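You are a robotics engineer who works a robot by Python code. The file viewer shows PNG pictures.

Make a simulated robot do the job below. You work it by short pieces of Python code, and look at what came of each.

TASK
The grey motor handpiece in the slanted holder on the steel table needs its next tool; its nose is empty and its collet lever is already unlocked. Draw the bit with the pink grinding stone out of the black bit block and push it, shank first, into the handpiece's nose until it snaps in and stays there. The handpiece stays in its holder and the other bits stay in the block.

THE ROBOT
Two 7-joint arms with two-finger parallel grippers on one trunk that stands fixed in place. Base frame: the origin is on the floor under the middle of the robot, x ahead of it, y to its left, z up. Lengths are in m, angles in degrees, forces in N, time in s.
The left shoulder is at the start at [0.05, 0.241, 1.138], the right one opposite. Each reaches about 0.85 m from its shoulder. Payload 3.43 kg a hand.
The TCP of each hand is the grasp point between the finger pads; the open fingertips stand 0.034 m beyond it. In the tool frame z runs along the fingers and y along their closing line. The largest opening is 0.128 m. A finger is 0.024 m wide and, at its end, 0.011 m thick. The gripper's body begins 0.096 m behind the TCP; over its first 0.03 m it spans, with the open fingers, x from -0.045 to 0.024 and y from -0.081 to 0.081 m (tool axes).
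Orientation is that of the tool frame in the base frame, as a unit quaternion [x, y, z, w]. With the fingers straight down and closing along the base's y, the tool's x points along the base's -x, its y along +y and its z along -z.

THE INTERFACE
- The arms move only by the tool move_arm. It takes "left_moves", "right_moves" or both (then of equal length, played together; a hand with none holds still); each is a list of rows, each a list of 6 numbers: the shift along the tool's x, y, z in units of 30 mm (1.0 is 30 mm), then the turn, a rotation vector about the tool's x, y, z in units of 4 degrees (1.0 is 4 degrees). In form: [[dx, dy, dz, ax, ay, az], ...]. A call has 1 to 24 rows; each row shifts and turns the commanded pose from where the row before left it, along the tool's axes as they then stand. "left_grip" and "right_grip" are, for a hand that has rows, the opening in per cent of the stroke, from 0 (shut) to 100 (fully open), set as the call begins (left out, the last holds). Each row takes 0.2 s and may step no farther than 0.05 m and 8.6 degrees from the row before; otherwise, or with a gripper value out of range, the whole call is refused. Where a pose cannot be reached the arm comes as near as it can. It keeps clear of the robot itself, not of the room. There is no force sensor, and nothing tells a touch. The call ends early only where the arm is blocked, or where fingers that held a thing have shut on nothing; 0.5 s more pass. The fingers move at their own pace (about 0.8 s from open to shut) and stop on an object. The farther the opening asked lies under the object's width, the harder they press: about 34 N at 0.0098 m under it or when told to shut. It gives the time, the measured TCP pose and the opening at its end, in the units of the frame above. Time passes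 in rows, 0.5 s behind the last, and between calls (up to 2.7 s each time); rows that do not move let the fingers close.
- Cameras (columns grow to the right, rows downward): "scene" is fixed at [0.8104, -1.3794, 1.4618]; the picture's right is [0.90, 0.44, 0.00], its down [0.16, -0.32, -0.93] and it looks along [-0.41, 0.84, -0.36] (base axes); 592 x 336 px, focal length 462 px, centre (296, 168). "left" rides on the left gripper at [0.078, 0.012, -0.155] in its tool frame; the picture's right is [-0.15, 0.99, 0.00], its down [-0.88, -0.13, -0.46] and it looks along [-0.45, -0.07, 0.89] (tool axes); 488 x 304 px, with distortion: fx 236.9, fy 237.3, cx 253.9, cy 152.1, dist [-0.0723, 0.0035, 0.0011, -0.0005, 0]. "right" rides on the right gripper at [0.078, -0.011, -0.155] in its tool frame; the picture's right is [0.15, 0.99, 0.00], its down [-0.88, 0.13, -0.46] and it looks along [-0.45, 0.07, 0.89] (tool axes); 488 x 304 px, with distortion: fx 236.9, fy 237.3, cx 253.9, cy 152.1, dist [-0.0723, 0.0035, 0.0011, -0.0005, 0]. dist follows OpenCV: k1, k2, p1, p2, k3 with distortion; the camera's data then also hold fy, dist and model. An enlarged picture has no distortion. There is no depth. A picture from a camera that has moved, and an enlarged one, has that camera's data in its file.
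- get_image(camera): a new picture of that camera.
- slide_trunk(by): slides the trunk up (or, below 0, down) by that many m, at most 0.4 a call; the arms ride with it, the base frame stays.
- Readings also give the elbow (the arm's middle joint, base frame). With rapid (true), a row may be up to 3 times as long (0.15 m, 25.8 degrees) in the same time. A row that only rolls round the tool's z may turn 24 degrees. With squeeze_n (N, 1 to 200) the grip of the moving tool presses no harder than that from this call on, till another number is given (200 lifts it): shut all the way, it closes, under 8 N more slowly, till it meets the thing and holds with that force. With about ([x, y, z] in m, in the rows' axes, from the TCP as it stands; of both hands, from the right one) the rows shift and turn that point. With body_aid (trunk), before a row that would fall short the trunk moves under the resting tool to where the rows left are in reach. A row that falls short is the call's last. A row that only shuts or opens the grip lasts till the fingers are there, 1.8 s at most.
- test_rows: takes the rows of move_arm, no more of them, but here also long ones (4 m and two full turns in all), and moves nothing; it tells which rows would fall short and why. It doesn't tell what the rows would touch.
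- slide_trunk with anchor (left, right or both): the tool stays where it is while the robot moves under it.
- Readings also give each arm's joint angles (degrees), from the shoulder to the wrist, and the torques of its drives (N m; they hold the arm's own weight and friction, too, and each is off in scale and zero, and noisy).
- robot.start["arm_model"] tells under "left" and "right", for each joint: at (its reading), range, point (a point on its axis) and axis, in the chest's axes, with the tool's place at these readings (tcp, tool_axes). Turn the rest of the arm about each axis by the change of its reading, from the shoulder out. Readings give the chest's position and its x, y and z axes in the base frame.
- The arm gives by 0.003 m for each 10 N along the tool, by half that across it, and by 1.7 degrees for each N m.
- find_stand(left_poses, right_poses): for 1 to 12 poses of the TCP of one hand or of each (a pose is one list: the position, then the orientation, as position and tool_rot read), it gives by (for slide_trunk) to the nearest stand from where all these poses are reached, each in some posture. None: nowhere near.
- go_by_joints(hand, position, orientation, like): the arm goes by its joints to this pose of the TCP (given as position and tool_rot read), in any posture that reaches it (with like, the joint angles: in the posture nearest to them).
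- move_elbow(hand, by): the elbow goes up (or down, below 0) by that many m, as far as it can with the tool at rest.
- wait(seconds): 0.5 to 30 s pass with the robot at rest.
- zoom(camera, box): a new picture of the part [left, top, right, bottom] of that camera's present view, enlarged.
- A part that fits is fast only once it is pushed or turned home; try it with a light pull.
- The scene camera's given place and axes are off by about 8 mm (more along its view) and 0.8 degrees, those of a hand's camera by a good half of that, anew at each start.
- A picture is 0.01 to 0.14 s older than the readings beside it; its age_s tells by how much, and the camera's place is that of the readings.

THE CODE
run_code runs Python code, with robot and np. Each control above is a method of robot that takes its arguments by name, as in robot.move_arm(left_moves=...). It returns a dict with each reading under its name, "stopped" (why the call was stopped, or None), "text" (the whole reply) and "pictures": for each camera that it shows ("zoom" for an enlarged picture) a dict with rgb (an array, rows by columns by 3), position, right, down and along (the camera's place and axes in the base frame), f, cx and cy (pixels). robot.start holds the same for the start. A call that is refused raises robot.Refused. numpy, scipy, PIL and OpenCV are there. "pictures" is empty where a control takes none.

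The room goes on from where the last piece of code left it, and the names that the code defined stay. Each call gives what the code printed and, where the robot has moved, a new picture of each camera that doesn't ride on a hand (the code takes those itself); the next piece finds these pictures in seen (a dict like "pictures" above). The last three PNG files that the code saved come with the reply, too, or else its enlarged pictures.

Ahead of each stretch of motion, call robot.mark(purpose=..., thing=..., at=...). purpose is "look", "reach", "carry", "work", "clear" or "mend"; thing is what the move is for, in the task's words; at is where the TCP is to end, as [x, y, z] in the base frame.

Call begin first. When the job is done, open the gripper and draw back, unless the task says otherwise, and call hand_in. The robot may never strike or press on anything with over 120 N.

Request:
begin()

```text
The code runs in /workdir/runs/start0.
time: 0.0
left_position: [0.3741, -0.0115, 1.1925]
left_tool_rot: [0.0, 1.0, 0.0, 0.001]
left_gripper_width: 0.128
left_joint angles: [125.8, 7.1, -81.2, 76.9, 123.4, -108.8, 78.4]
left_joint torques: [11.77, 3.06, 4.78, -3.1, 0.01, 0.04, 0.09]
left_elbow: [0.3003, 0.2601, 1.3219]
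right_position: [0.3037, -0.369, 1.1691]
right_tool_rot: [0.0, 1.0, 0.0, 0.0]
right_gripper_width: 0.1282
right_joint angles: [4.1, 119.8, 29.2, 108.4, -49.1, 107.6, -148.1]
right_joint torques: [6.91, 10.05, 4.17, -4.14, 0.02, 0.04, 0.0]
right_elbow: [0.0567, -0.503, 1.3031]
trunk travel left (down, up): [-0.309, 0.092]
chest position: [-0.0005, 0.0005, 1.1384]
chest axes: [[1.0, 0.0, 0.0], [0.0, 1.0, 0.0], [0.0, 0.0, 1.0]]
at 0 s; pictures: scene
```

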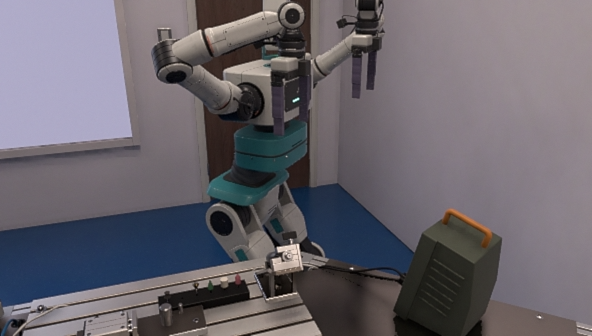

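```python
from PIL import Image
print(robot.start.keys())
print(robot.start['arm_model'])
def save(p,n,s=1):
    im=Image.fromarray(p['rgb']); 
    if s!=1: im=im.resize((im.width*s,im.height*s),Image.LANCZOS)
    im.save(n)
L=robot.get_image(camera='left');R=robot.get_image(camera='right')
print(L['text']); print({k:v for k,v in L['pictures']['left'].items() if k!='rgb'})
save(L['pictures']['left'],'l.png',2);save(R['pictures']['right'],'r.png',2)
Z=robot.zoom(camera='scene',box=[150,215,360,336]);print({k:(v if k!='rgb' else v.shape) for k,v in Z['pictures']['zoom'].items()})
save(Z['pictures']['zoom'],'z.png')
```

```text
dict_keys(['stopped', 'text', 'time', 'left_position', 'left_tool_rot', 'left_gripper_width', 'left_joint angles', 'left_joint torques', 'left_elbow', 'right_position', 'right_tool_rot', 'right_gripper_width', 'right_joint angles', 'right_joint torques', 'right_elbow', 'trunk travel left (down, up)', 'chest position', 'chest axes', 'pictures', 'arm_model'])
{'left': {'at': [125.84, 7.07, -81.16, 76.89, 123.43, -108.82, 78.37], 'range': [[-66.0, 170.0], [-23.0, 147.0], [-147.0, 147.0], [2.0, 144.0], [-164.0, 164.0], [-115.0, 115.0], [-172.0, 172.0]], 'point': [[0.05, 0.1767, 0.0], [0.05, 0.2411, 0.0], [0.1248, 0.2526, 0.054], [0.2996, 0.2597, 0.1841], [0.3335, 0.1775, 0.2254], [0.3725, -0.0116, 0.2912], [0.3725, -0.0116, 0.2362]], 'axis': [[0.0, -1.0, 0.0], [-0.5855, 0.0, 0.8106], [-0.8045, -0.1231, -0.5811], [0.5939, -0.1525, -0.7899], [-0.1909, 0.9271, -0.3225], [-0.9794, -0.2017, 0.0], [0.0, 0.0, 1.0]], 'slides': [False, False, False, False, False, False, False], 'tcp': [0.3725, -0.0116, 0.0552], 'tool_axes': [[-1.0, -0.0001, 0.0], [-0.0001, 1.0, 0.0], [0.0, 0.0, -1.0]]}, 'right': {'at': [4.05, 119.83, 29.25, 108.4, -49.1, 107.62, -148.09], 'range':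 [[-66.0, 170.0], [-23.0, 147.0], [-147.0, 147.0], [2.0, 144.0], [-164.0, 164.0], [-115.0, 115.0], [-172.0, 172.0]], 'point': [[0.05, -0.1768, 0.0], [0.05, -0.2412, 0.0], [0.0467, -0.3218, 0.0461], [0.0559, -0.5052, 0.1635], [0.1382, -0.4717, 0.2051], [0.3031, -0.3688, 0.2669], [0.3031, -0.3688, 0.2119]], 'axis': [[0.0, -1.0, 0.0], [-0.9975, 0.0, -0.0707], [-0.0351, -0.8675, 0.4961], [-0.5408, 0.434, 0.7205], [0.8085, 0.5044, 0.3031], [-0.5294, 0.8484, 0.0004], [0.0001, 0.0005, -1.0]], 'slides': [False, False, False, False, False, False, False], 'tcp': [0.3031, -0.3687, 0.0309], 'tool_axes': [[-1.0, -0.0009, -0.0001], [-0.0009, 1.0, 0.0005], [0.0001, 0.0005, -1.0]]}}
taken
{'position': array([ 2.9470e-01, -5.0000e-04,  1.3486e+00]), 'right': array([ 1.463e-01,  9.892e-01, -5.000e-04]), 'down': array([ 0.881 , -0.13  ,  0.4548]), 'along': array([ 0.4499, -0.0671, -0.8905]), 'f': 236.9, 'cx': 253.9, 'cy': 152.1, 'fy': 237.3, 'dist': array([-0.0723,  0.0035,  0.0011, -0.0005,  0.    ]), 'model': 'radial', 'age_s': 0.043}
{'position': array([ 0.8104, -1.3794,  1.4618]), 'right': array([0.899, 0.438, 0.   ]), 'down': array([ 0.1576, -0.3234, -0.933 ]), 'along': array([-0.4087,  0.8388, -0.3597]), 'f': 1281.7, 'cx': 409.9, 'cy': -130.5, 'age_s': 0.075, 'rgb': (336, 592, 3)}
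at 0 s; pictures: l.png, r.png, z.png
```

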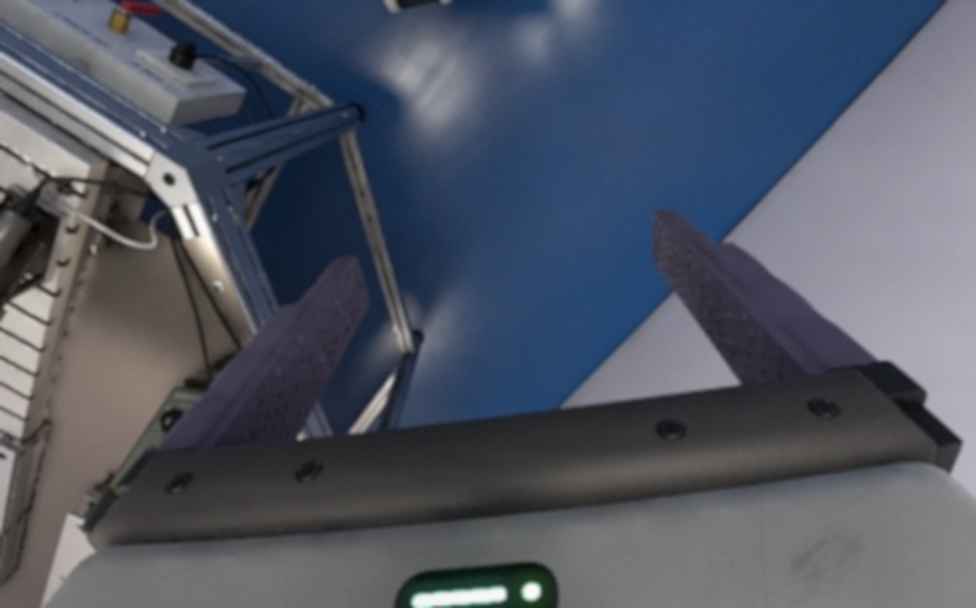

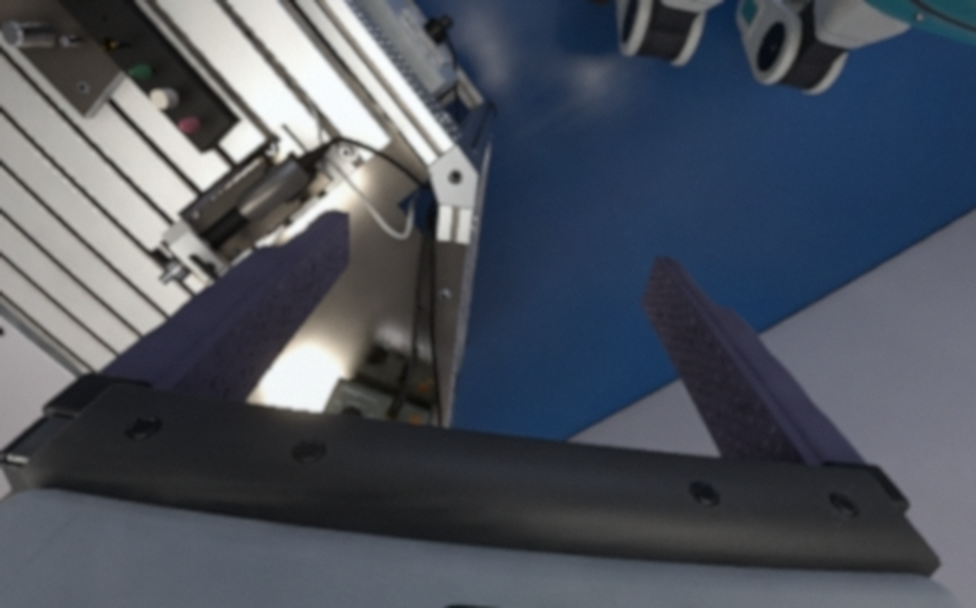

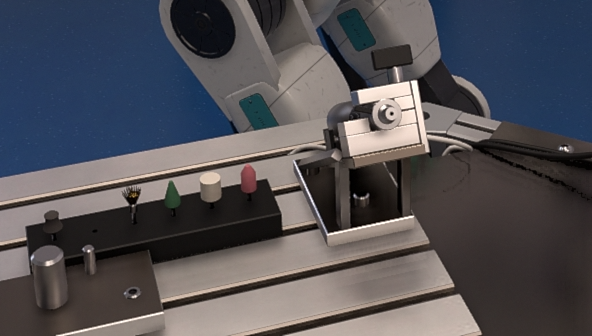

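```python
def zm(cam,box,n=None,s=1):
    Z=robot.zoom(camera=cam,box=box)['pictures']['zoom']
    if n: save(Z,n,s)
    return Z
def info(p): print({k:(v if k!='rgb' else v.shape) for k,v in p.items()})
S_h=zm('scene',[240,226,339,282],'a.png',2);info(S_h)
S_b=zm('scene',[180,255,279,311],'b.png',2);info(S_b)
R0=zm('right',[50,40,210,150],'c.png',2);info(R0)
```

```text
{'position': array([ 0.8104, -1.3794,  1.4618]), 'right': array([0.899, 0.438, 0.   ]), 'down': array([ 0.1576, -0.3234, -0.933 ]), 'along': array([-0.4087,  0.8388, -0.3597]), 'f': 2760.1, 'cx': 334.9, 'cy': -346.3, 'age_s': 0.075, 'rgb': (336, 592, 3)}
{'position': array([ 0.8104, -1.3794,  1.4618]), 'right': array([0.899, 0.438, 0.   ]), 'down': array([ 0.1576, -0.3234, -0.933 ]), 'along': array([-0.4087,  0.8388, -0.3597]), 'f': 2760.1, 'cx': 693.7, 'cy': -519.7, 'age_s': 0.075, 'rgb': (336, 592, 3)}
{'position': array([ 0.2255, -0.3788,  1.3243]), 'right': array([-1.468e-01,  9.892e-01, -5.000e-04]), 'down': array([0.8807, 0.131 , 0.4552]), 'along': array([ 0.4503,  0.0664, -0.8904]), 'f': 611.1, 'cx': 585.6, 'cy': 313.6, 'age_s': 0.036, 'rgb': (308, 488, 3)}
at 0 s; pictures: a.png, b.png, c.png
```

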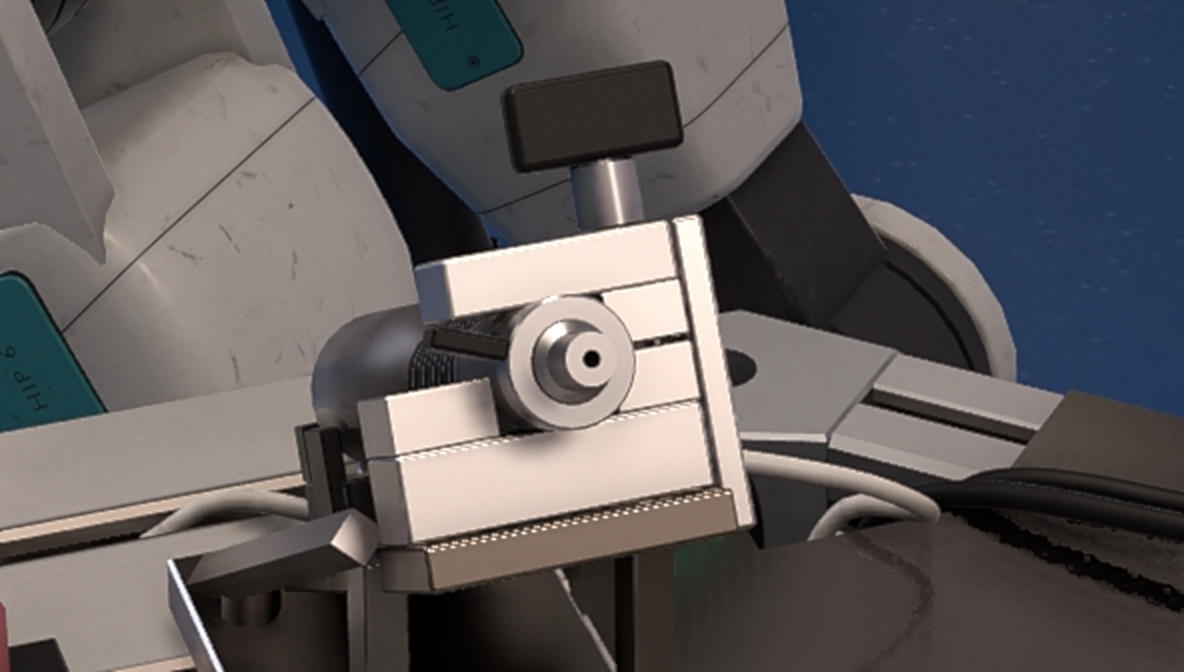

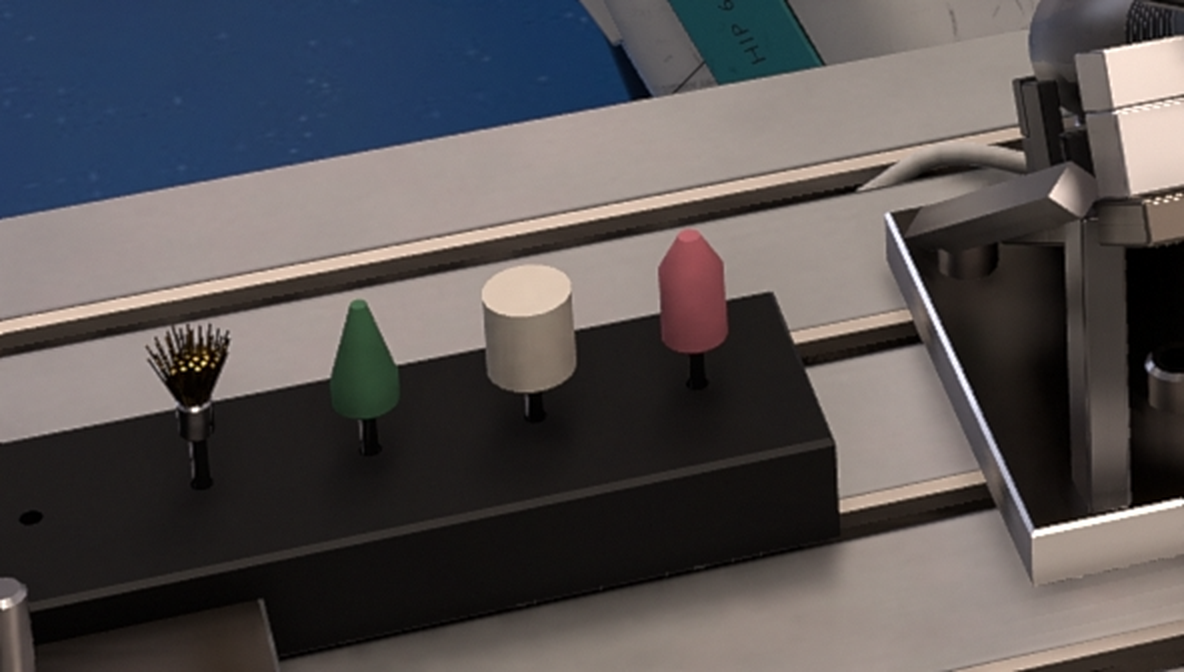

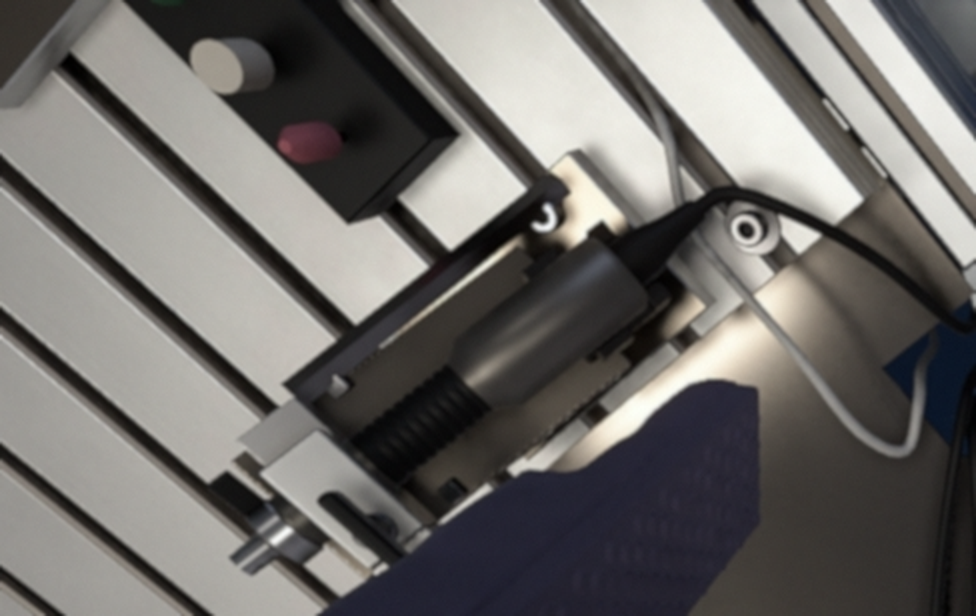

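```python
from scipy.spatial.transform import Rotation as Rot
from scipy.optimize import least_squares
import cv2
np.set_printoptions(precision=4,suppress=True,linewidth=150)
def ray(p,u,v):
    d=p['along']+p['right']*(u-p['cx'])/p['f']+p['down']*(v-p['cy'])/p.get('fy',p['f'])
    return np.array(p['position']),d/np.linalg.norm(d)
def proj(p,X):
    d=np.array(X)-p['position']; z=d@p['along']
    return np.stack([p['cx']+p['f']*(d@p['right'])/z,p['cy']+p.get('fy',p['f'])*(d@p['down'])/z],-1)
def tri(rs):
    A=sum(np.eye(3)-np.outer(d,d) for o,d in rs);b=sum((np.eye(3)-np.outer(d,d))@o for o,d in rs)
    X=np.linalg.solve(A,b);return X,[round(float(np.linalg.norm(np.cross(X-o,d))),4) for o,d in rs]
print('pink top',tri([ray(S_b,344,118),ray(R0,287/2,146/2)]))
print('pink hole',tri([ray(S_b,697/2,384/2),ray(R0,347/2,137/2)]))
print('white top',tri([ray(S_b,527/2,290/2),ray(R0,216/2,66/2)]))
print('corner1',tri([ray(S_b,773/2,293/2),ray(R0,441/2,129/2)]))
print('corner2',tri([ray(S_b,833/2,441/2),ray(R0,350/2,222/2)]))
print('nose',tri([ray(S_h,591/2,358/2),ray(R0,240/2,563/2)]))
R1=zm('right',[68,100,148,150],'a.png',2);info(R1)
R2=zm('right',[60,30,140,80],'b.png',2);info(R2)
L1=zm('left',[0,70,120,190],'c.png',2);info(L1)
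```

```text
pink top (array([ 0.3159, -0.6663,  0.8818]), [0.0043, 0.0043])
pink hole (array([ 0.3159, -0.6658,  0.8492]), [0.0042, 0.0042])
white top (array([ 0.2947, -0.6878,  0.8774]), [0.0047, 0.0047])
corner1 (array([ 0.3098, -0.6324,  0.8466]), [0.0057, 0.0057])
corner2 (array([ 0.3469, -0.6694,  0.8487]), [0.0047, 0.0047])
nose (array([ 0.4379, -0.6565,  0.9559]), [0.0049, 0.0049])
{'position': array([ 0.2255, -0.3788,  1.3243]), 'right': array([-0.1468,  0.9892, -0.0005]), 'down': array([0.8807, 0.131 , 0.4552]), 'along': array([ 0.4503,  0.0664, -0.8904]), 'f': 1307.9, 'cx': 1081.0, 'cy': 311.6, 'age_s': 0.036, 'rgb': (308, 488, 3)}
{'position': array([ 0.2255, -0.3788,  1.3243]), 'right': array([-0.1468,  0.9892, -0.0005]), 'down': array([0.8807, 0.131 , 0.4552]), 'along': array([ 0.4503,  0.0664, -0.8904]), 'f': 1246.2, 'cx': 1102.2, 'cy': 695.6, 'age_s': 0.036, 'rgb': (308, 488, 3)}
{'position': array([ 0.2947, -0.0005,  1.3486]), 'right': array([ 0.1463,  0.9892, -0.0005]), 'down': array([ 0.881 , -0.13  ,  0.4548]), 'along': array([ 0.4499, -0.0671, -0.8905]), 'f': 547.1, 'cx': 681.8, 'cy': 212.5, 'age_s': 0.043, 'rgb': (308, 488, 3)}
at 0 s; pictures: a.png, b.png, c.png
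```

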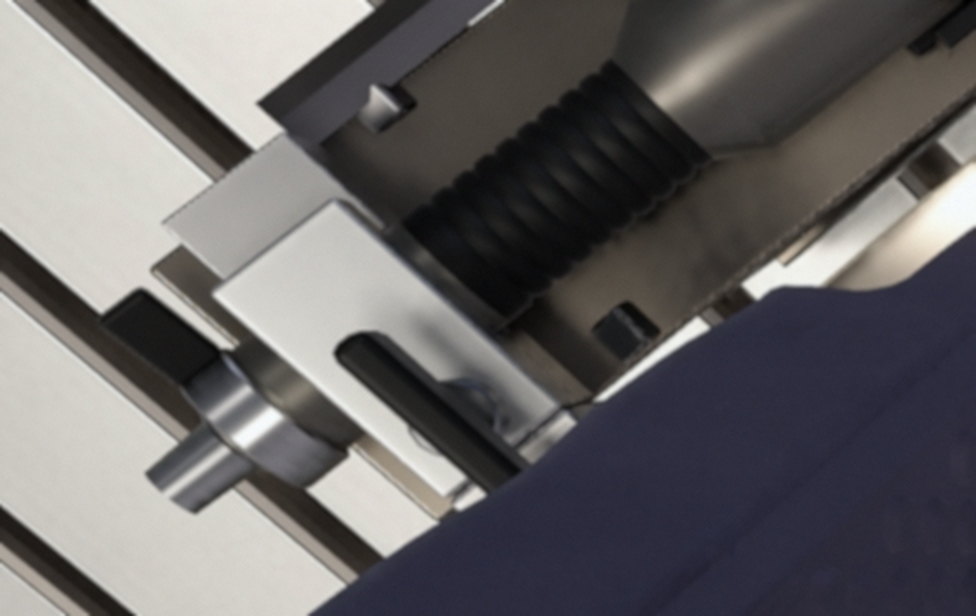

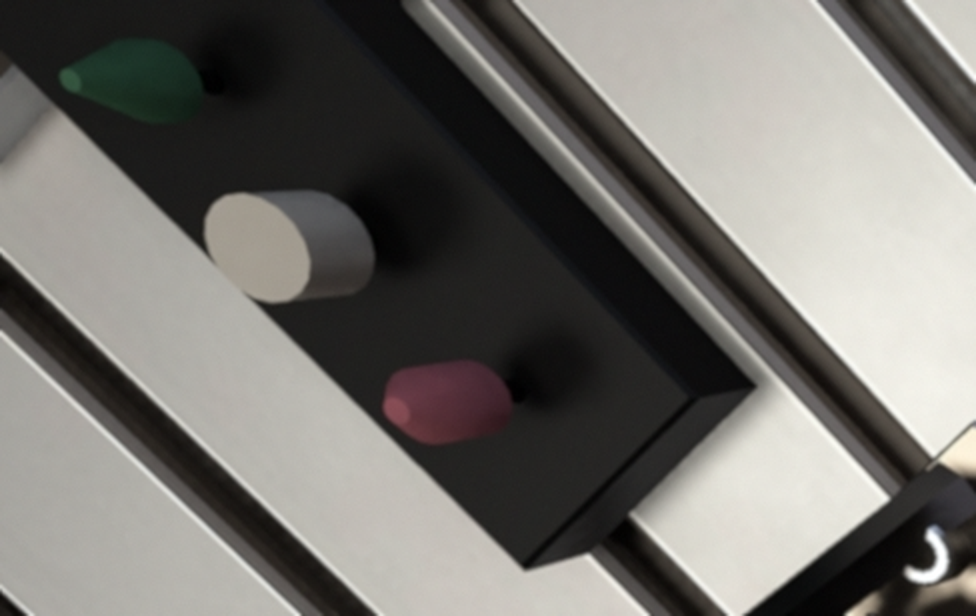

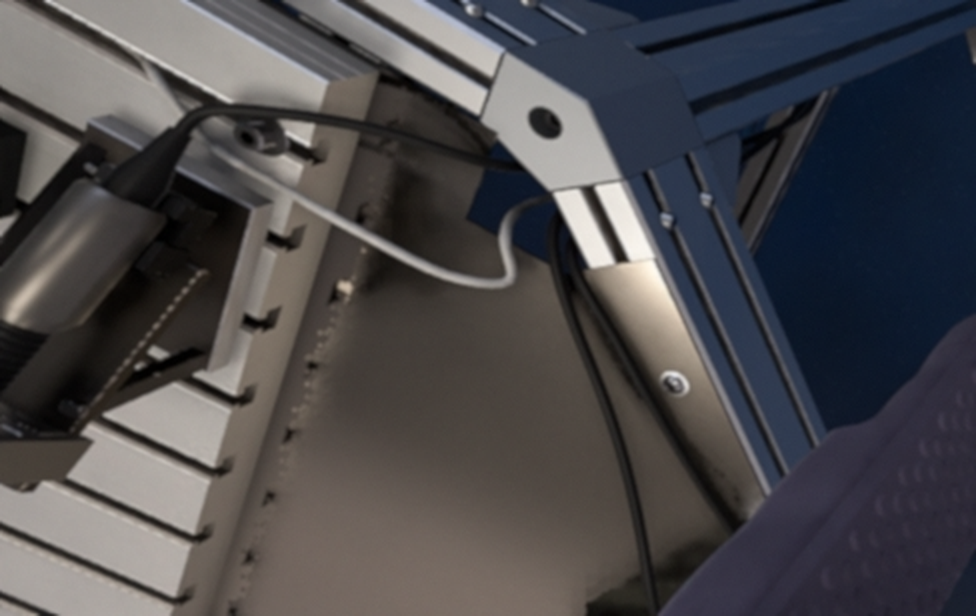

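```python
S_f=zm('scene',[230,55,380,140],'a.png',2);info(S_f)
S_g=zm('scene',[300,0,476,100],'b.png',2);info(S_g)
S_w=zm('scene',[60,220,264,336],'c.png',2);info(S_w)
```

```text
{'position': array([ 0.8104, -1.3794,  1.4618]), 'right': array([0.899, 0.438, 0.   ]), 'down': array([ 0.1576, -0.3234, -0.933 ]), 'along': array([-0.4087,  0.8388, -0.3597]), 'f': 1821.7, 'cx': 260.5, 'cy': 446.2, 'age_s': 0.075, 'rgb': (336, 592, 3)}
{'position': array([ 0.8104, -1.3794,  1.4618]), 'right': array([0.899, 0.438, 0.   ]), 'down': array([ 0.1576, -0.3234, -0.933 ]), 'along': array([-0.4087,  0.8388, -0.3597]), 'f': 1550.9, 'cx': -13.1, 'cy': 564.5, 'age_s': 0.075, 'rgb': (336, 592, 3)}
{'position': array([ 0.8104, -1.3794,  1.4618]), 'right': array([0.899, 0.438, 0.   ]), 'down': array([ 0.1576, -0.3234, -0.933 ]), 'along': array([-0.4087,  0.8388, -0.3597]), 'f': 1337.0, 'cx': 684.1, 'cy': -150.6, 'age_s': 0.075, 'rgb': (336, 592, 3)}
at 0 s; pictures: a.png, b.png, c.png
```

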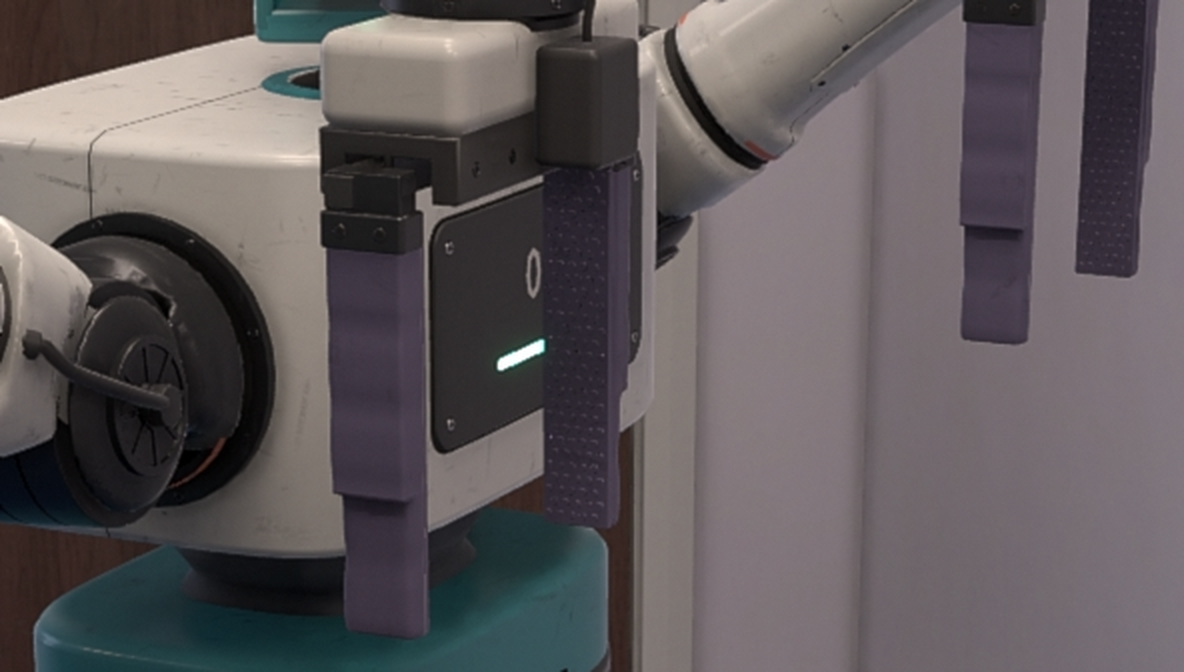

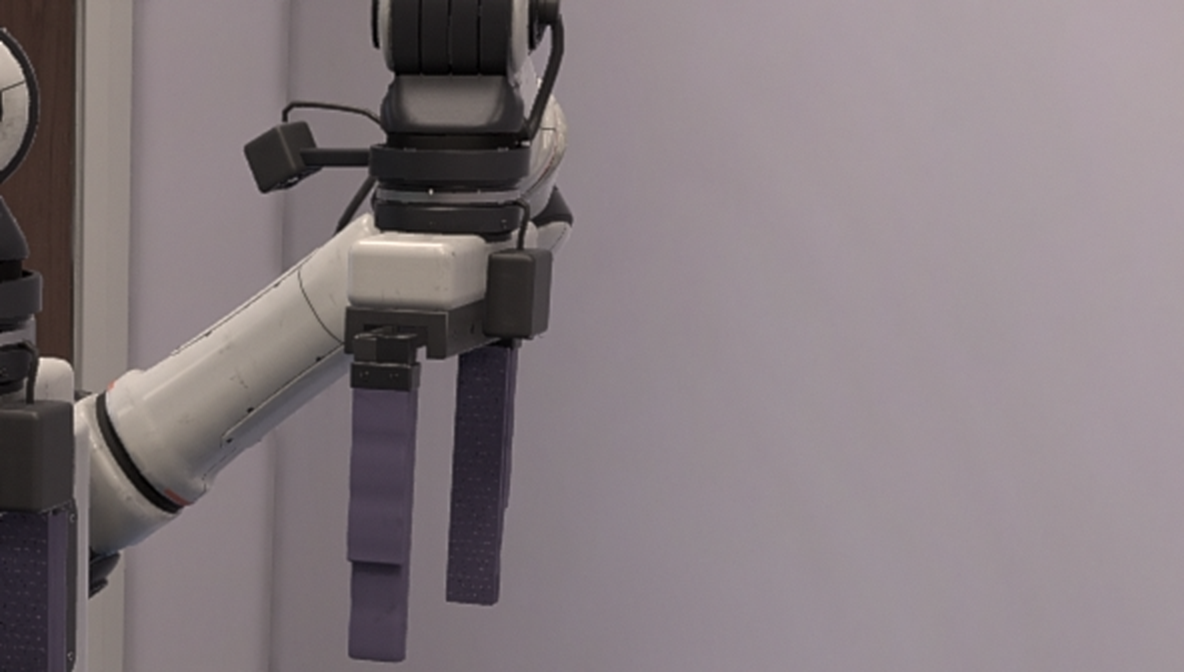

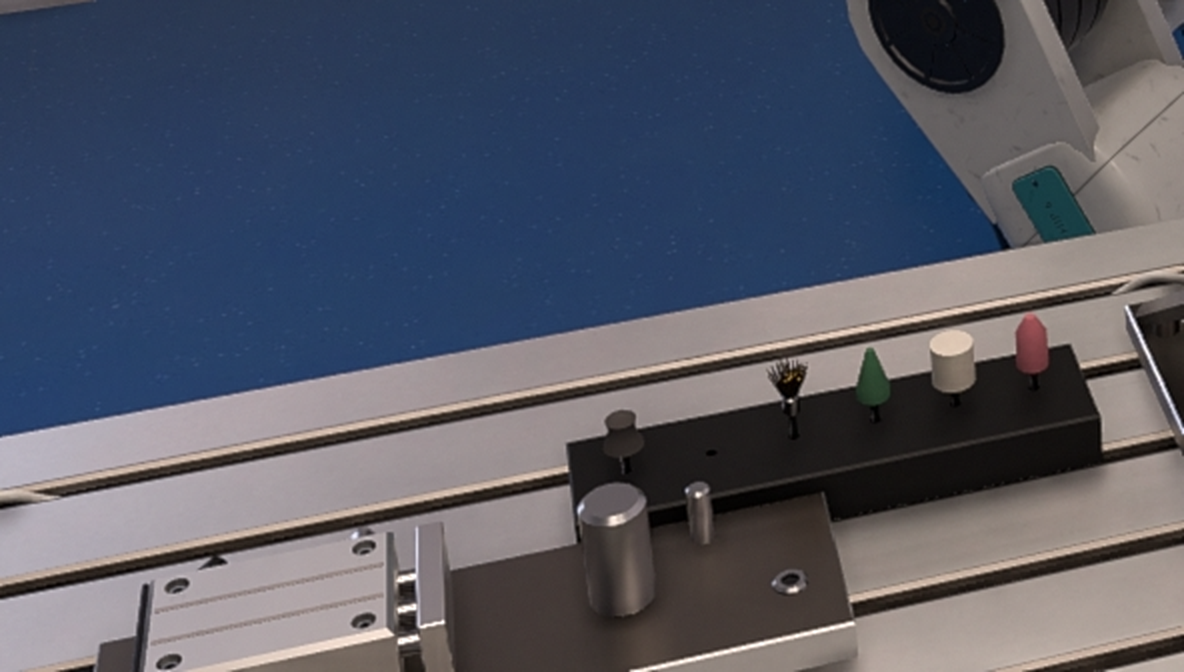

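```python
def nrm(v): v=np.array(v,float);return v/np.linalg.norm(v)
def pl(p,a,b): return nrm(np.cross(ray(p,*a)[1],ray(p,*b)[1]))
n1=pl(R0,(240/2,563/2),(695/2,210/2)); n2=pl(S_h,(591/2,358/2),(398/2,391/2))
a=nrm(np.cross(n1,n2));a*=np.sign(a[2]);print(a,np.degrees(np.arctan2(a[1],a[0])),np.degrees(np.arcsin(a[2])))
def onz(p,u,v,z):
    o,d=ray(p,u,v);return o+d*(z-o[2])/d[2]
e=onz(S_w,1073/2,345/2,.848)-onz(S_w,568/2,442/2,.848);print(e,np.degrees(np.arctan2(e[1],e[0])))
e=onz(R2,527/2,569/2,.848)-onz(R2,0/2,48/2,.848);print(e,np.degrees(np.arctan2(e[1],e[0])))
print('holder corner',tri([ray(S_b,888/2,213/2),ray(R0,563/2,152/2)]))
M=robot.start['arm_model']['right']
at=np.array(M['at']);rng=np.array(M['range']);P_=np.array(M['point']);AX=np.array([nrm(x) for x in M['axis']])
def fk(q,chest,full=False):
    T=np.eye(4);pts=[]
    for i in range(7):
        pts.append(T[:3,:3]@P_[i]+T[:3,3]+chest)
        Rm=Rot.from_rotvec(AX[i]*np.radians(q[i]-at[i])).as_matrix()
        A=np.eye(4);A[:3,:3]=Rm;A[:3,3]=P_[i]-Rm@P_[i];T=T@A
    p=T[:3,:3]@np.array(M['tcp'])+T[:3,3]+chest;Rm=T[:3,:3]@np.array(M['tool_axes']).T
    return (p,Rm,np.array(pts)) if full else (p,Rm)
def ik(p,Rm,chest,q0,w=2e-5):
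    def f(q):
        pp,RR=fk(q,chest);return np.r_[pp-p,0.3*Rot.from_matrix(RR@Rm.T).as_rotvec(),w*(q-q0)]
    s=least_squares(f,np.clip(q0,rng[:,0]+1.1,rng[:,1]-1.1),bounds=(rng[:,0]+1,rng[:,1]-1));return s.x,np.linalg.norm(s.fun[:6])
chest0=np.array(robot.start['chest position'])
print(np.linalg.norm(P_[3]-P_[1]),np.linalg.norm(P_[5]-P_[3]))
h=nrm([a[0],a[1],0]);Zv=np.array([0,0,1.])
def toolR(pitch,side,h=h):
    # pitch: fingers lean from straight down toward +h
    t=np.radians(pitch);z=-Zv*np.cos(t)+h*np.sin(t);x=side*(h*np.cos(t)+Zv*np.sin(t));return np.c_[x,np.cross(z,x),z]
G=np.array([.316,-.666,.868]);N=np.array([.438,-.6565,.956])
for th in (45,60,70,80):
  for side in (-1,1):
    R1_=toolR(th,side);R2_=toolR(th-60,side)
    p1=G-R1_[:,2]*.022;p2=N+a*.06-R2_[:,2]*.022
    for dz in (0,-.1,.09):
        c=chest0+[0,0,dz]
        q0=at.copy(); q0[6]=-100 if side<0 else 70
        q1,e1=ik(p1,R1_,c,q0);q2,e2=ik(p2,R2_,c,q1)
        print(th,side,dz,q1.round(),round(e1,4),q2.round(),round(e2,4))
```

```text
[ 0.5911 -0.5953  0.5443] -45.20173508873632 32.97625352902533
[0.1357 0.1345 0.    ] 44.73909038625963
[0.0741 0.0746 0.    ] 45.18555407600208
holder corner (array([ 0.3118, -0.5923,  0.8406]), [0.005, 0.005])
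0.3105850286153536 0.3006731780521834
45 -1 0 [  37.  121.  -78.  120. -155.   32.  -77.] 0.0001 [ -65.  128.   38.   20.  -55.  101. -171.] 0.0697
45 -1 -0.1 [  40.  133.  -66.  123. -122.   33. -105.] 0.0 [ -62.  129.   73.   15.  -90.  113. -171.] 0.0864
45 -1 0.09 [  88.  114. -125.  113. -163.   39.  -90.] 0.0001 [  92.   54.  -91.   17.  -90.   99. -171.] 0.0617
45 1 0 [  39.  121.  -80.  120. -154.   33.  101.] 0.0001 [-65. 133.   0.  16. -18.  99.   1.] 0.0674
45 1 -0.1 [  42.  132.  -67.  123. -122.   34.   74.] 0.0 [-60. 135.  13.   8. -34. 110.   1.] 0.0847
45 1 0.09 [  88.  114. -125.  113. -163.   39.   90.] 0.0001 [ 91.  50. -85.   8. -96. 100.   2.] 0.0594
60 -1 0 [ 130.  145. -130.  124. -163.   49. -134.] 0.0001 [ 107.   55. -101.   19.  -90.   98. -171.] 0.0167
60 -1 -0.1 [  58.  130.  -85.  131. -163.   40.  -81.] 0.0001 [ -59.  128.   70.   18.  -89.  105. -171.] 0.0362
60 -1 0.09 [ 133.  146. -138.  111. -163.   37. -137.] 0.0271 [  93.   57.  -92.   20.  -90.   91. -171.] 0.0097
60 1 0 [ 130.  145. -130.  124. -163.   49.   46.] 0.0001 [ 104.   50.  -84.    8. -105.   99.    2.] 0.0138
60 1 -0.1 [  58.  130.  -85.  131. -163.   40.   99.] 0.0001 [-59. 135.  28.   8. -49. 103.   1.] 0.0337
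60 1 0.09 [ 133.  146. -138.  111. -163.   37.   43.] 0.0271 [ 92.  51. -85.   8. -96.  91.   2.] 0.0066
70 -1 0 [ 127.  146. -128.  121. -163.   38. -134.] 0.0368 [ 112.   66. -104.   42.  -92.   91. -160.] 0.0
70 -1 -0.1 [ 125.  144. -119.  132. -163.   50. -130.] 0.0001 [ 122.   53. -107.   21.  -93.  100. -171.] 0.0021
70 -1 0.09 [ 132.  146. -138.  106. -163.   24. -138.] 0.062 [ 106.   69. -115.   47.  -83.   77. -158.] 0.0
70 1 0 [ 127.  146. -128.  121. -163.   38.   46.] 0.0368 [ 112.   66. -104.   42.  -92.   91.   20.] 0.0
70 1 -0.1 [ 125.  144. -119.  132. -163.   50.   50.] 0.0001 [ 117.   51.  -85.   16. -112.  103.    6.] 0.0002
70 1 0.09 [ 132.  146. -138.  106. -163.   24.   42.] 0.0621 [ 107.   69. -116.   47.  -83.   77.   22.] 0.0
80 -1 0 [ 128.  146. -128.  115. -163.   26. -136.] 0.0736 [ 124.   76. -116.   64.  -96.   82. -149.] 0.0
80 -1 -0.1 [ 126.  146. -118.  129. -163.   41. -133.] 0.037 [ 125.   69. -101.   52. -102.   96. -156.] 0.0
80 -1 0.09 [ 134.  146. -140.   97. -163.    7. -141.] 0.0937 [ 121.   78. -130.   67.  -92.   67. -146.] 0.0
80 1 0 [ 128.  146. -128.  115. -163.   26.   44.] 0.0736 [ 124.   76. -116.   64.  -96.   82.   31.] 0.0
80 1 -0.1 [ 126.  146. -118.  129. -163.   41.   47.] 0.037 [ 125.   69. -101.   52. -102.   96.   24.] 0.0
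80 1 0.09 [ 134.  146. -140.   97. -163.    7.   39.] 0.0937 [ 122.   78. -130.   67.  -92.   67.   34.] 0.0
at 0 s; pictures: none, as the robot has not moved
```

```python
def sols(p,Rm,c,n=60):
    out=[];rs=np.random.RandomState(0)
    for i in range(n):
        q0=rs.uniform(rng[:,0],rng[:,1]); q0[5]=abs(q0[5])
        q,e=ik(p,Rm,c,q0,w=1e-5)
        if e<5e-4 and q[5]>0:
            el=fk(q,c,True)[2][3];m=np.min(np.minimum(q-rng[:,0],rng[:,1]-q))
            if all(np.abs(q-o[0]).max()>15 for o in out): out.append((q,el,m))
    return sorted(out,key=lambda o:-o[1][2])
th=72
R1_=toolR(th,1);R2_=toolR(th-57,1)
p1=G-R1_[:,2]*.022;p2=N+a*.055-R2_[:,2]*.022
for nm,p,Rm in (('pre',p1-R1_[:,2]*.06,R1_),('pick',p1,R1_),('ins',p2,R2_)):
    print(nm,p)
    for q,el,m in sols(p,Rm,chest0,40): print('  ',q.round(),el.round(3),round(m))
print(robot.find_stand(right_poses=[list(p1)+list(Rot.from_matrix(R1_).as_quat()),list(p2)+list(Rot.from_matrix(R2_).as_quat())])['text'])
```

```text
pre [ 0.261  -0.6107  0.8933]
   [155.  60. 119. 134. 151.  87. 171.] [ 0.118 -0.519  1.259] 1
   [  4. 115. -81. 134. 147.  79. 158.] [ 0.045 -0.53   1.251] 10
   [ -53.  131.  -48.  134.  159.   95. -171.] [ 0.211 -0.484  1.245] 1
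   [ 25. 115. -96. 134. 145.  74. 151.] [ 0.001 -0.531  1.238] 10
   [ 119.   43.  135.  134.  163.   98. -163.] [ 0.245 -0.464  1.231] 1
   [  84.  130. -131.  134.  145.   54.  119.] [-0.137 -0.489  1.143] 10
   [  69.    1.  124.  134. -160.   96.  -99.] [ 0.333 -0.265  1.015] 4
   [-65.  27.  45. 134. 162.  38.  77.] [-0.189 -0.394  1.012] 1
   [  40.  -12.  106.  134. -148.   82.  -70.] [ 0.243 -0.194  0.9  ] 10
   [ -37.    3.   54.  134. -162.   38.   15.] [-0.127 -0.275  0.885] 2
   [ -11.  -11.   70.  134. -146.   52.  -24.] [-0.002 -0.202  0.834] 10
pick [ 0.3013 -0.6512  0.8748]
   [151.  62. 128. 122. 155.  77. 171.] [ 0.122 -0.523  1.246] 1
   [ -53.  130.  -43.  122.  162.   84. -171.] [ 0.211 -0.486  1.241] 1
   [169.  67. 117. 122. 152.  73. 163.] [ 0.078 -0.533  1.238] 1
   [ 123.   47.  138.  122.  163.   85. -168.] [ 0.226 -0.477  1.236] 1
   [ 18. 110. -84. 122. 150.  67. 152.] [ 0.025 -0.539  1.22 ] 14
   [ 34. 110. -96. 122. 149.  65. 147.] [ 0.    -0.539  1.208] 15
   [-65.  42.  42. 122. 158.  41.  91.] [-0.144 -0.459  1.032] 1
   [  68.    2.  120.  122. -163.   85. -100.] [ 0.333 -0.269  1.015] 1
   [  41.   -8.  101.  122. -153.   74.  -72.] [ 0.251 -0.215  0.904] 11
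   [ -28.   10.   53.  122. -163.   38.   12.] [-0.081 -0.309  0.865] 1
ins [ 0.4665 -0.6852  1.0072]
   [-40. 143. -30.  56.  -5.  57.   1.] [ 0.218 -0.436  1.311] 4
   [135.  32. 140.  56.  12.  57.  -8.] [ 0.241 -0.415  1.31 ] 7
   [118.  21. 110.  56.  58.  68. -26.] [ 0.303 -0.368  1.265] 37
   [102.  19.  86.  56.  89.  84. -30.] [ 0.331 -0.358  1.198] 31
   [-54. 108.  57.  56. -89.  84.  27.] [ 0.147 -0.53   1.195] 12
   [-65. 107.  74.  56. -96.  87.  27.] [ 0.149 -0.532  1.179] 1
   [ 105.   74.  -91.   56. -101.   90.   26.] [ 0.152 -0.533  1.166] 25
   [ 92.  21.  71.  56. 107.  93. -29.] [ 0.333 -0.367  1.153] 22
   [  88.   73.  -64.   56. -111.   95.   25.] [ 0.16  -0.531  1.143] 20
   [  73.   69.  -38.   56. -123.  101.   22.] [ 0.173 -0.525  1.117] 14
   [ 69.  37.  30.  56. 163. 112. -10.] [ 0.28  -0.437  1.069] 1
   [  63.   51.    6.   56. -163.  112.    6.] [ 0.23  -0.483  1.068] 1
by: 0.0
at 0 s; pictures: scene
```

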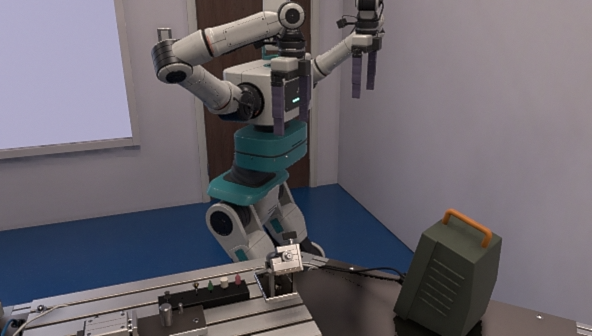

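```python
from scipy.spatial.transform import Slerp
def pose(r,s='right'): return np.array(r[s+'_position']),Rot.from_quat(r[s+'_tool_rot']).as_matrix()
def rows_from(p,Rm,ps):
    out=[]
    for pp,RR in ps:
        out.append([float(x) for x in np.r_[Rm.T@(pp-p)/.03,np.degrees(Rot.from_matrix(Rm.T@RR).as_rotvec())/4]]);p,Rm=pp,RR
    return out
def lin(p0,R0_,p1,R1_,n,ease=True):
    s=Slerp([0,1],Rot.from_matrix([R0_,R1_]));ts=np.arange(1,n+1)/n
    if ease: ts=np.clip(0.5*ts+0.5*(3*ts**2-2*ts**3),0,1)
    return [(p0+(p1-p0)*t,s(t).as_matrix()) for t in ts]
p0,Rm0=pose(robot.start)
th=70
Rg=toolR(th,1);Ri=toolR(th-57,1)
pg=G-Rg[:,2]*.024;pi_=N+a*.055-Ri[:,2]*.024
ppre=pg-h*.035+Zv*.085
qpre,e=ik(ppre,Rg,chest0,np.array([0,110,-60,130,-30,-70,-20.]));print(qpre.round(),e)
for t in np.linspace(0,1,11):
    p,Rm,pts=fk(at+(qpre-at)*t,chest0,True);print(p,Rm[:,2],pts[3],pts[5])
print(np.degrees(Rot.from_matrix(Rm0.T@Rg).magnitude()))
ps=lin(p0,Rm0,ppre,Rg,12,False)+[(pg,Rg),(pg+Zv*.05,Rg)]+lin(pg+Zv*.05,Rg,pi_,Ri,6,False)+[(pi_-a*.03,Ri)]
print(robot.test_rows(right_moves=rows_from(p0,Rm0,ps))['text'])
q=at.copy()
for p,Rm in ps:
    q,e=ik(p,Rm,chest0,q);print(q.round(),round(e,4),fk(q,chest0,True)[2][3])
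```

```text
[  1. 133. -73. 138. -27. -66. -15.] 4.173279794394047e-06
[ 0.3026 -0.3682  1.1693] [ 0.0001  0.0005 -1.    ] [ 0.0554 -0.5047  1.3019] [ 0.3026 -0.3683  1.4053]
[ 0.341  -0.3429  1.1228] [ 0.0645  0.144  -0.9875] [ 0.0574 -0.5027  1.305 ] [ 0.3258 -0.3769  1.3559]
[ 0.3736 -0.3258  1.0801] [ 0.1508  0.2677 -0.9516] [ 0.0589 -0.5008  1.3079] [ 0.338  -0.389   1.3047]
[ 0.4013 -0.3203  1.0419] [ 0.2632  0.3525 -0.898 ] [ 0.0598 -0.4989  1.3107] [ 0.3392 -0.4035  1.2538]
[ 0.4235 -0.3292  1.0085] [ 0.3978  0.3808 -0.8347] [ 0.06   -0.4971  1.3134] [ 0.3296 -0.419   1.2055]
[ 0.4378 -0.3543  0.9797] [ 0.5411  0.3397 -0.7693] [ 0.0597 -0.4951  1.3162] [ 0.3101 -0.4344  1.1613]
[ 0.4406 -0.3953  0.9563] [ 0.672   0.2247 -0.7056] [ 0.0588 -0.493   1.3192] [ 0.282  -0.4483  1.1228]
[ 0.4276 -0.4495  0.9398] [ 0.766   0.0425 -0.6414] [ 0.0573 -0.4907  1.3225] [ 0.2469 -0.4595  1.0912]
[ 0.3957 -0.5113  0.933 ] [ 0.8013 -0.1878 -0.5681] [ 0.0554 -0.4881  1.3261] [ 0.2066 -0.467   1.067 ]
[ 0.3441 -0.5729  0.9391] [ 0.7657 -0.4362 -0.4726] [ 0.0532 -0.4851  1.33  ] [ 0.1634 -0.4699  1.0507]
[ 0.2754 -0.6252  0.9612] [ 0.6621 -0.6668 -0.342 ] [ 0.0507 -0.4817  1.3344] [ 0.1192 -0.4678  1.0419]
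143.30158355221684
right hand would fall short: row 3, 4, 5, 6, 7, 8, 9, 10, 11, 12, 13, 14, 15, 16, 17, 18, 19, 20, 21 (row 3: joint 6, 7 at its end (1 is at the shoulder); short by 0.005 m and 2.0 degrees; another posture of the arm reaches the last pose; with body_aid the robot looks for a place from which the rows are in reach)
[   2.  119.   29.  111.  -55.  110. -158.] 0.0 [ 0.0611 -0.5061  1.2993]
[   1.  118.   28.  114.  -62.  112. -167.] 0.0 [ 0.064  -0.5094  1.2935]
[  -3.  115.   30.  121.  -70.  114. -171.] 0.0134 [ 0.0732 -0.5172  1.2778]
[  -7.  115.   31.  129.  -77.  114. -171.] 0.0409 [ 0.0838 -0.5178  1.2745]
[ -12.  116.   30.  138.  -86.  114. -171.] 0.0646 [ 0.0966 -0.5158  1.2746]
[  -7.  146.   -3.  143.  -97.   77. -171.] 0.0747 [ 0.0985 -0.4149  1.3908]
[ -13.  146.  -12.  143. -114.   74. -171.] 0.0762 [ 0.1263 -0.4173  1.382 ]
[ -16.  146.  -25.  143. -136.   68. -171.] 0.0722 [ 0.1362 -0.4212  1.3758]
[ -16.  146.  -40.  143. -159.   64. -171.] 0.0584 [ 0.1331 -0.4247  1.3742]
[ -26.  146.  -38.  143. -163.   72. -171.] 0.0502 [ 0.173  -0.4242  1.3564]
[ -39.  146.  -32.  143. -163.   84. -171.] 0.0723 [ 0.2209 -0.4229  1.3225]
[ -54.  146.  -28.  139. -163.   94. -171.] 0.1046 [ 0.2641 -0.4219  1.271 ]
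[ -65.  146.  -25.  124. -163.   83. -171.] 0.0892 [ 0.2858 -0.421   1.2286]
[ -59.  146.  -27.  129. -163.   86. -171.] 0.0987 [ 0.2752 -0.4216  1.2514]
[ -53.  146.  -29.  126. -163.   73. -171.] 0.1195 [ 0.2614 -0.422   1.2752]
[ -47.  146.  -31.  119. -163.   55. -171.] 0.1451 [ 0.2448 -0.4225  1.2974]
[ -42.  146.  -36.   99. -163.   16. -171.] 0.164 [ 0.2287 -0.4237  1.3141]
[ -56.  146.  -41.   48. -163.  -52. -171.] 0.1417 [ 0.2643 -0.4249  1.2665]
[ -61.  146.  -40.   33. -163.  -69. -171.] 0.1037 [ 0.2758 -0.4247  1.2452]
[ -65.  143.  -37.   20. -163.  -82. -171.] 0.0686 [ 0.275  -0.4355  1.226 ]
[ -65.  145.  -38.   25. -163.  -80. -171.] 0.0815 [ 0.2793 -0.4294  1.228 ]
at 0 s; pictures: scene
```

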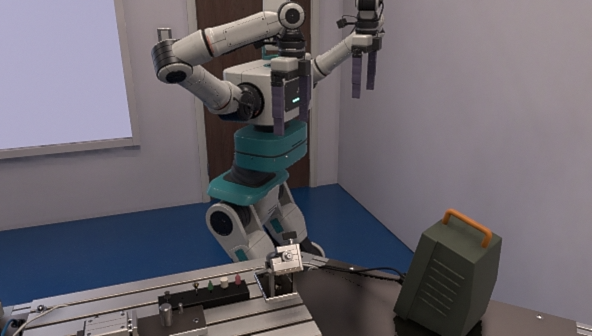

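```python
rw=np.cross(Zv,h)  # row direction
az=np.degrees(np.arctan2(h[1],h[0]))
ppre=pg-h*.02+Zv*.075
def Rpath(t):
    return Rot.from_rotvec(-rw*np.radians(th)*t).as_matrix()@Rot.from_euler('z',(az-180)*t,degrees=True).as_matrix()@Rm0
print(np.degrees(Rot.from_matrix(Rpath(1).T@Rg).magnitude()))
def Ppath(t): return p0+(ppre-p0)*t+Zv*0.03*4*t*(1-t)
ps=[(Ppath(t),Rpath(t)) for t in np.arange(1,13)/12]+[(pg,Rg),(pg+Zv*.05,Rg)]+lin(pg+Zv*.05,Rg,pi_,Ri,6,False)+[(pi_-a*.03,Ri)]
T=robot.test_rows(right_moves=rows_from(p0,Rm0,ps));print(T['text'],T.keys())
q=at.copy()
for p,Rm in ps:
    q,e=ik(p,Rm,chest0,q);print(q.round(),round(e,4),fk(q,chest0,True)[2][3])
```

```text
2.3787189067431243e-14
right hand would fall short: row 12, 13, 14 (row 12: joint 2, 5 at its end (1 is at the shoulder); short by 0.012 m and 7.0 degrees; another posture of the arm reaches the last pose; with body_aid the robot looks for a place from which the rows are in reach) dict_keys(['stopped', 'text', 'right hand would fall short', 'pictures'])
[  11.  118.   23.  112.  -55.  106. -131.] 0.0 [ 0.0388 -0.5112  1.2907]
[  19.  115.   17.  117.  -62.  106. -113.] 0.0 [ 0.0232 -0.5191  1.2736]
[ 30. 112.   7. 121. -69. 105. -95.] 0.0 [ 0.0077 -0.5266  1.2523]
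[ 42. 115.  -8. 126. -75.  99. -79.] 0.0 [-0.021  -0.5237  1.2452]
[ 51. 120. -22. 131. -81.  91. -63.] 0.0 [-0.0543 -0.5131  1.2456]
[ 57. 125. -33. 136. -89.  82. -45.] 0.0 [-0.0829 -0.5014  1.2431]
[  62.  129.  -45.  140. -100.   74.  -25.] 0.0 [-0.1058 -0.4917  1.2352]
[  68.  131.  -58.  143. -113.   67.   -4.] 0.0 [-0.1235 -0.4856  1.2195]
[  75.  132.  -73.  143. -128.   61.   16.] 0.0046 [-0.1362 -0.4829  1.1958]
[  85.  134.  -90.  143. -146.   57.   36.] 0.0014 [-0.1503 -0.4779  1.1549]
[ 100.  138. -108.  140. -162.   53.   53.] 0.0 [-0.1625 -0.4638  1.0964]
[ 120.  146. -119.  134. -163.   47.   53.] 0.015 [-0.1604 -0.4286  1.0077]
[ 127.  146. -128.  121. -163.   38.   46.] 0.0373 [-0.1417 -0.4271  0.9799]
[ 126.  146. -123.  128. -163.   45.   48.] 0.0189 [-0.1438 -0.4279  0.9833]
[ 128.  136. -122.  126. -156.   57.   50.] 0.0 [-0.1097 -0.4696  1.0016]
[ 130.  123. -119.  119. -142.   68.   47.] 0.0 [-0.0649 -0.5089  1.0314]
[ 132.  112. -118.  109. -129.   76.   45.] 0.0 [-0.0164 -0.5356  1.0664]
[ 133.   99. -119.   95. -116.   80.   41.] 0.0 [ 0.0332 -0.5495  1.1099]
[ 130.   86. -120.   77. -103.   82.   36.] 0.0 [ 0.0876 -0.5483  1.1576]
[ 122.   70. -118.   52.  -89.   86.   25.] 0.0 [ 0.1579 -0.5263  1.1944]
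[ 124.   77. -118.   64.  -92.   87.   31.] 0.0 [ 0.1285 -0.5382  1.1801]
at 0 s; pictures: scene
```

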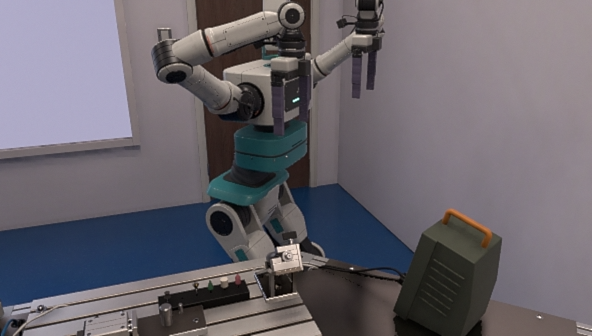

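```python
chain=[(pg,Rg),(pg+Zv*.05,Rg)]+lin(pg+Zv*.05,Rg,pi_,Ri,10,False)+[(pi_-a*.03,Ri)]
for q0 in ([-40,140,-45,135,-20,-75,5],[0,120,-75,135,-30,-70,-20],[40,120,-105,135,-30,-60,-35],[75,130,-130,135,-35,-54,-61],[-50,30,40,134,-10,-35,-120]):
    q,e=ik(ppre,Rg,chest0,np.array(q0,float));print('start',q.round(),round(e,4),fk(q,chest0,True)[2][3])
    for p,Rm in chain:
        q,e=ik(p,Rm,chest0,q);print('   ',q.round(),round(e,4))
```

```text
start [-35. 142. -59. 135. -24. -78.  12.] 0.0 [ 0.1925 -0.4446  1.324 ]
    [-45. 128. -46. 123. -21. -79.   4.] 0.0
    [-38. 137. -54. 129. -22. -76.  10.] 0.0
    [-35. 144. -55. 128. -22. -64.  13.] 0.0
    [-27. 146. -55. 125. -22. -48.  11.] 0.0
    [-20. 146. -53. 121. -19. -33.   5.] 0.0
    [-16. 146. -50. 116. -11. -18.  -3.] 0.0
    [-16. 146. -46. 109.  14.  -6. -28.] 0.0001
    [-18. 146. -43. 101. -34.   8.  22.] 0.0001
    [-18. 143. -38.  92. -32.  22.  19.] 0.0
    [-22. 140. -31.  81. -29.  35.  15.] 0.0
    [-28. 137. -25.  68. -26.  49.  12.] 0.0
    [-39. 136. -17.  52. -22.  62.   8.] 0.0
    [-32. 137. -22.  64. -23.  56.  11.] 0.0
start [  3. 129. -73. 135. -26. -65. -17.] 0.0 [ 0.0456 -0.4925  1.3202]
    [  1. 113. -71. 123. -28. -68. -22.] 0.0
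    [  3. 123. -71. 129. -25. -64. -20.] 0.0
    [  2. 128. -65. 128. -18. -53. -21.] 0.0
    [ -1. 133. -59. 125. -10. -41. -22.] 0.0
    [ -6. 138. -53. 121.  -3. -30. -22.] 0.0
    [-11. 143. -49. 116.   2. -18. -21.] 0.0
    [-16. 146. -46. 109.  14.  -6. -28.] 0.0
    [-18. 146. -43. 101. -34.   8.  22.] 0.0001
    [-18. 143. -38.  92. -32.  22.  19.] 0.0
    [-22. 140. -31.  81. -29.  35.  15.] 0.0
    [-28. 137. -25.  68. -26.  49.  12.] 0.0
    [-39. 136. -17.  52. -22.  62.   8.] 0.0
    [-32. 137. -22.  64. -23.  56.  11.] 0.0
start [ 40. 126. -92. 135. -23. -55. -42.] 0.0 [-0.058  -0.5029  1.2655]
    [ 39. 111. -98. 123. -29. -61. -36.] 0.0
    [ 39. 120. -92. 129. -24. -56. -40.] 0.0
    [ 35. 122. -82. 128. -10. -47. -47.] 0.0
    [ 29. 124. -71. 125.   4. -40. -55.] 0.0
    [ 18. 127. -60. 121.  19. -33. -61.] 0.0
    [  4. 133. -50. 116.  33. -23. -64.] 0.0
    [-12. 143. -45. 109.  44.  -8. -61.] 0.0
    [   2.  128.  -37.  101.   92.  -30. -122.] 0.0
    [   0.  123.  -28.   92.  103.  -42. -135.] 0.0
    [  -9.  120.  -16.   81.  111.  -52. -144.] 0.0
    [ -22.  121.   -4.   68.  120.  -60. -153.] 0.0
    [ -37.  124.    6.   52.  130.  -69. -162.] 0.0
    [ -28.  123.   -1.   64.  125.  -65. -156.] 0.0
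start [  72.  130. -108.  135.  -15.  -48.  -67.] 0.0 [-0.1268 -0.4915  1.1881]
    [  78.  118. -124.  123.  -28.  -53.  -54.] 0.0
    [  73.  124. -112.  129.  -18.  -49.  -63.] 0.0
    [  68.  122. -101.  128.   -2.  -46.  -71.] 0.0
    [ 62. 121. -89. 125.  16. -43. -82.] 0.0
    [ 57. 119. -79. 121.  34. -43. -94.] 0.0
    [  55.  115.  -71.  116.   50.  -46. -107.] 0.0
    [  55.  111.  -64.  109.   63.  -53. -119.] 0.0
    [  56.  105.  -59.  101.   71.  -62. -129.] 0.0
    [  58.   97.  -53.   92.   74.  -73. -137.] 0.0
    [  63.   88.  -49.   81.   72.  -84. -144.] 0.0
    [  71.   79.  -48.   68.   68.  -94. -151.] 0.0
    [  81.   69.  -50.   52.   62. -100. -159.] 0.0
    [  74.   75.  -50.   64.   69.  -99. -152.] 0.0
start [ -61.   33.   58.  135.    8.  -46. -121.] 0.0 [-0.1649 -0.4237  1.008 ]
    [ -51.   30.   45.  123.   -3.  -38. -121.] 0.0
    [ -56.   34.   53.  129.    5.  -43. -122.] 0.0
    [ -57.   42.   56.  128.   16.  -51. -124.] 0.0
    [ -58.   49.   60.  125.   27.  -57. -126.] 0.0
    [ -58.   56.   64.  121.   36.  -63. -128.] 0.0
    [ -57.   63.   66.  116.   45.  -69. -131.] 0.0
    [ -55.   70.   67.  109.   53.  -73. -134.] 0.0
    [ -54.   77.   67.  101.   60.  -77. -136.] 0.0
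    [ -54.   84.   67.   92.   67.  -80. -139.] 0.0
    [ -55.   92.   66.   81.   74.  -82. -143.] 0.0
    [ -57.  100.   66.   68.   82.  -84. -148.] 0.0
    [ -61.  109.   67.   52.   89.  -87. -155.] 0.0
    [ -60.  103.   67.   64.   86.  -88. -149.] 0.0
at 0 s; pictures: none, as the robot has not moved
```

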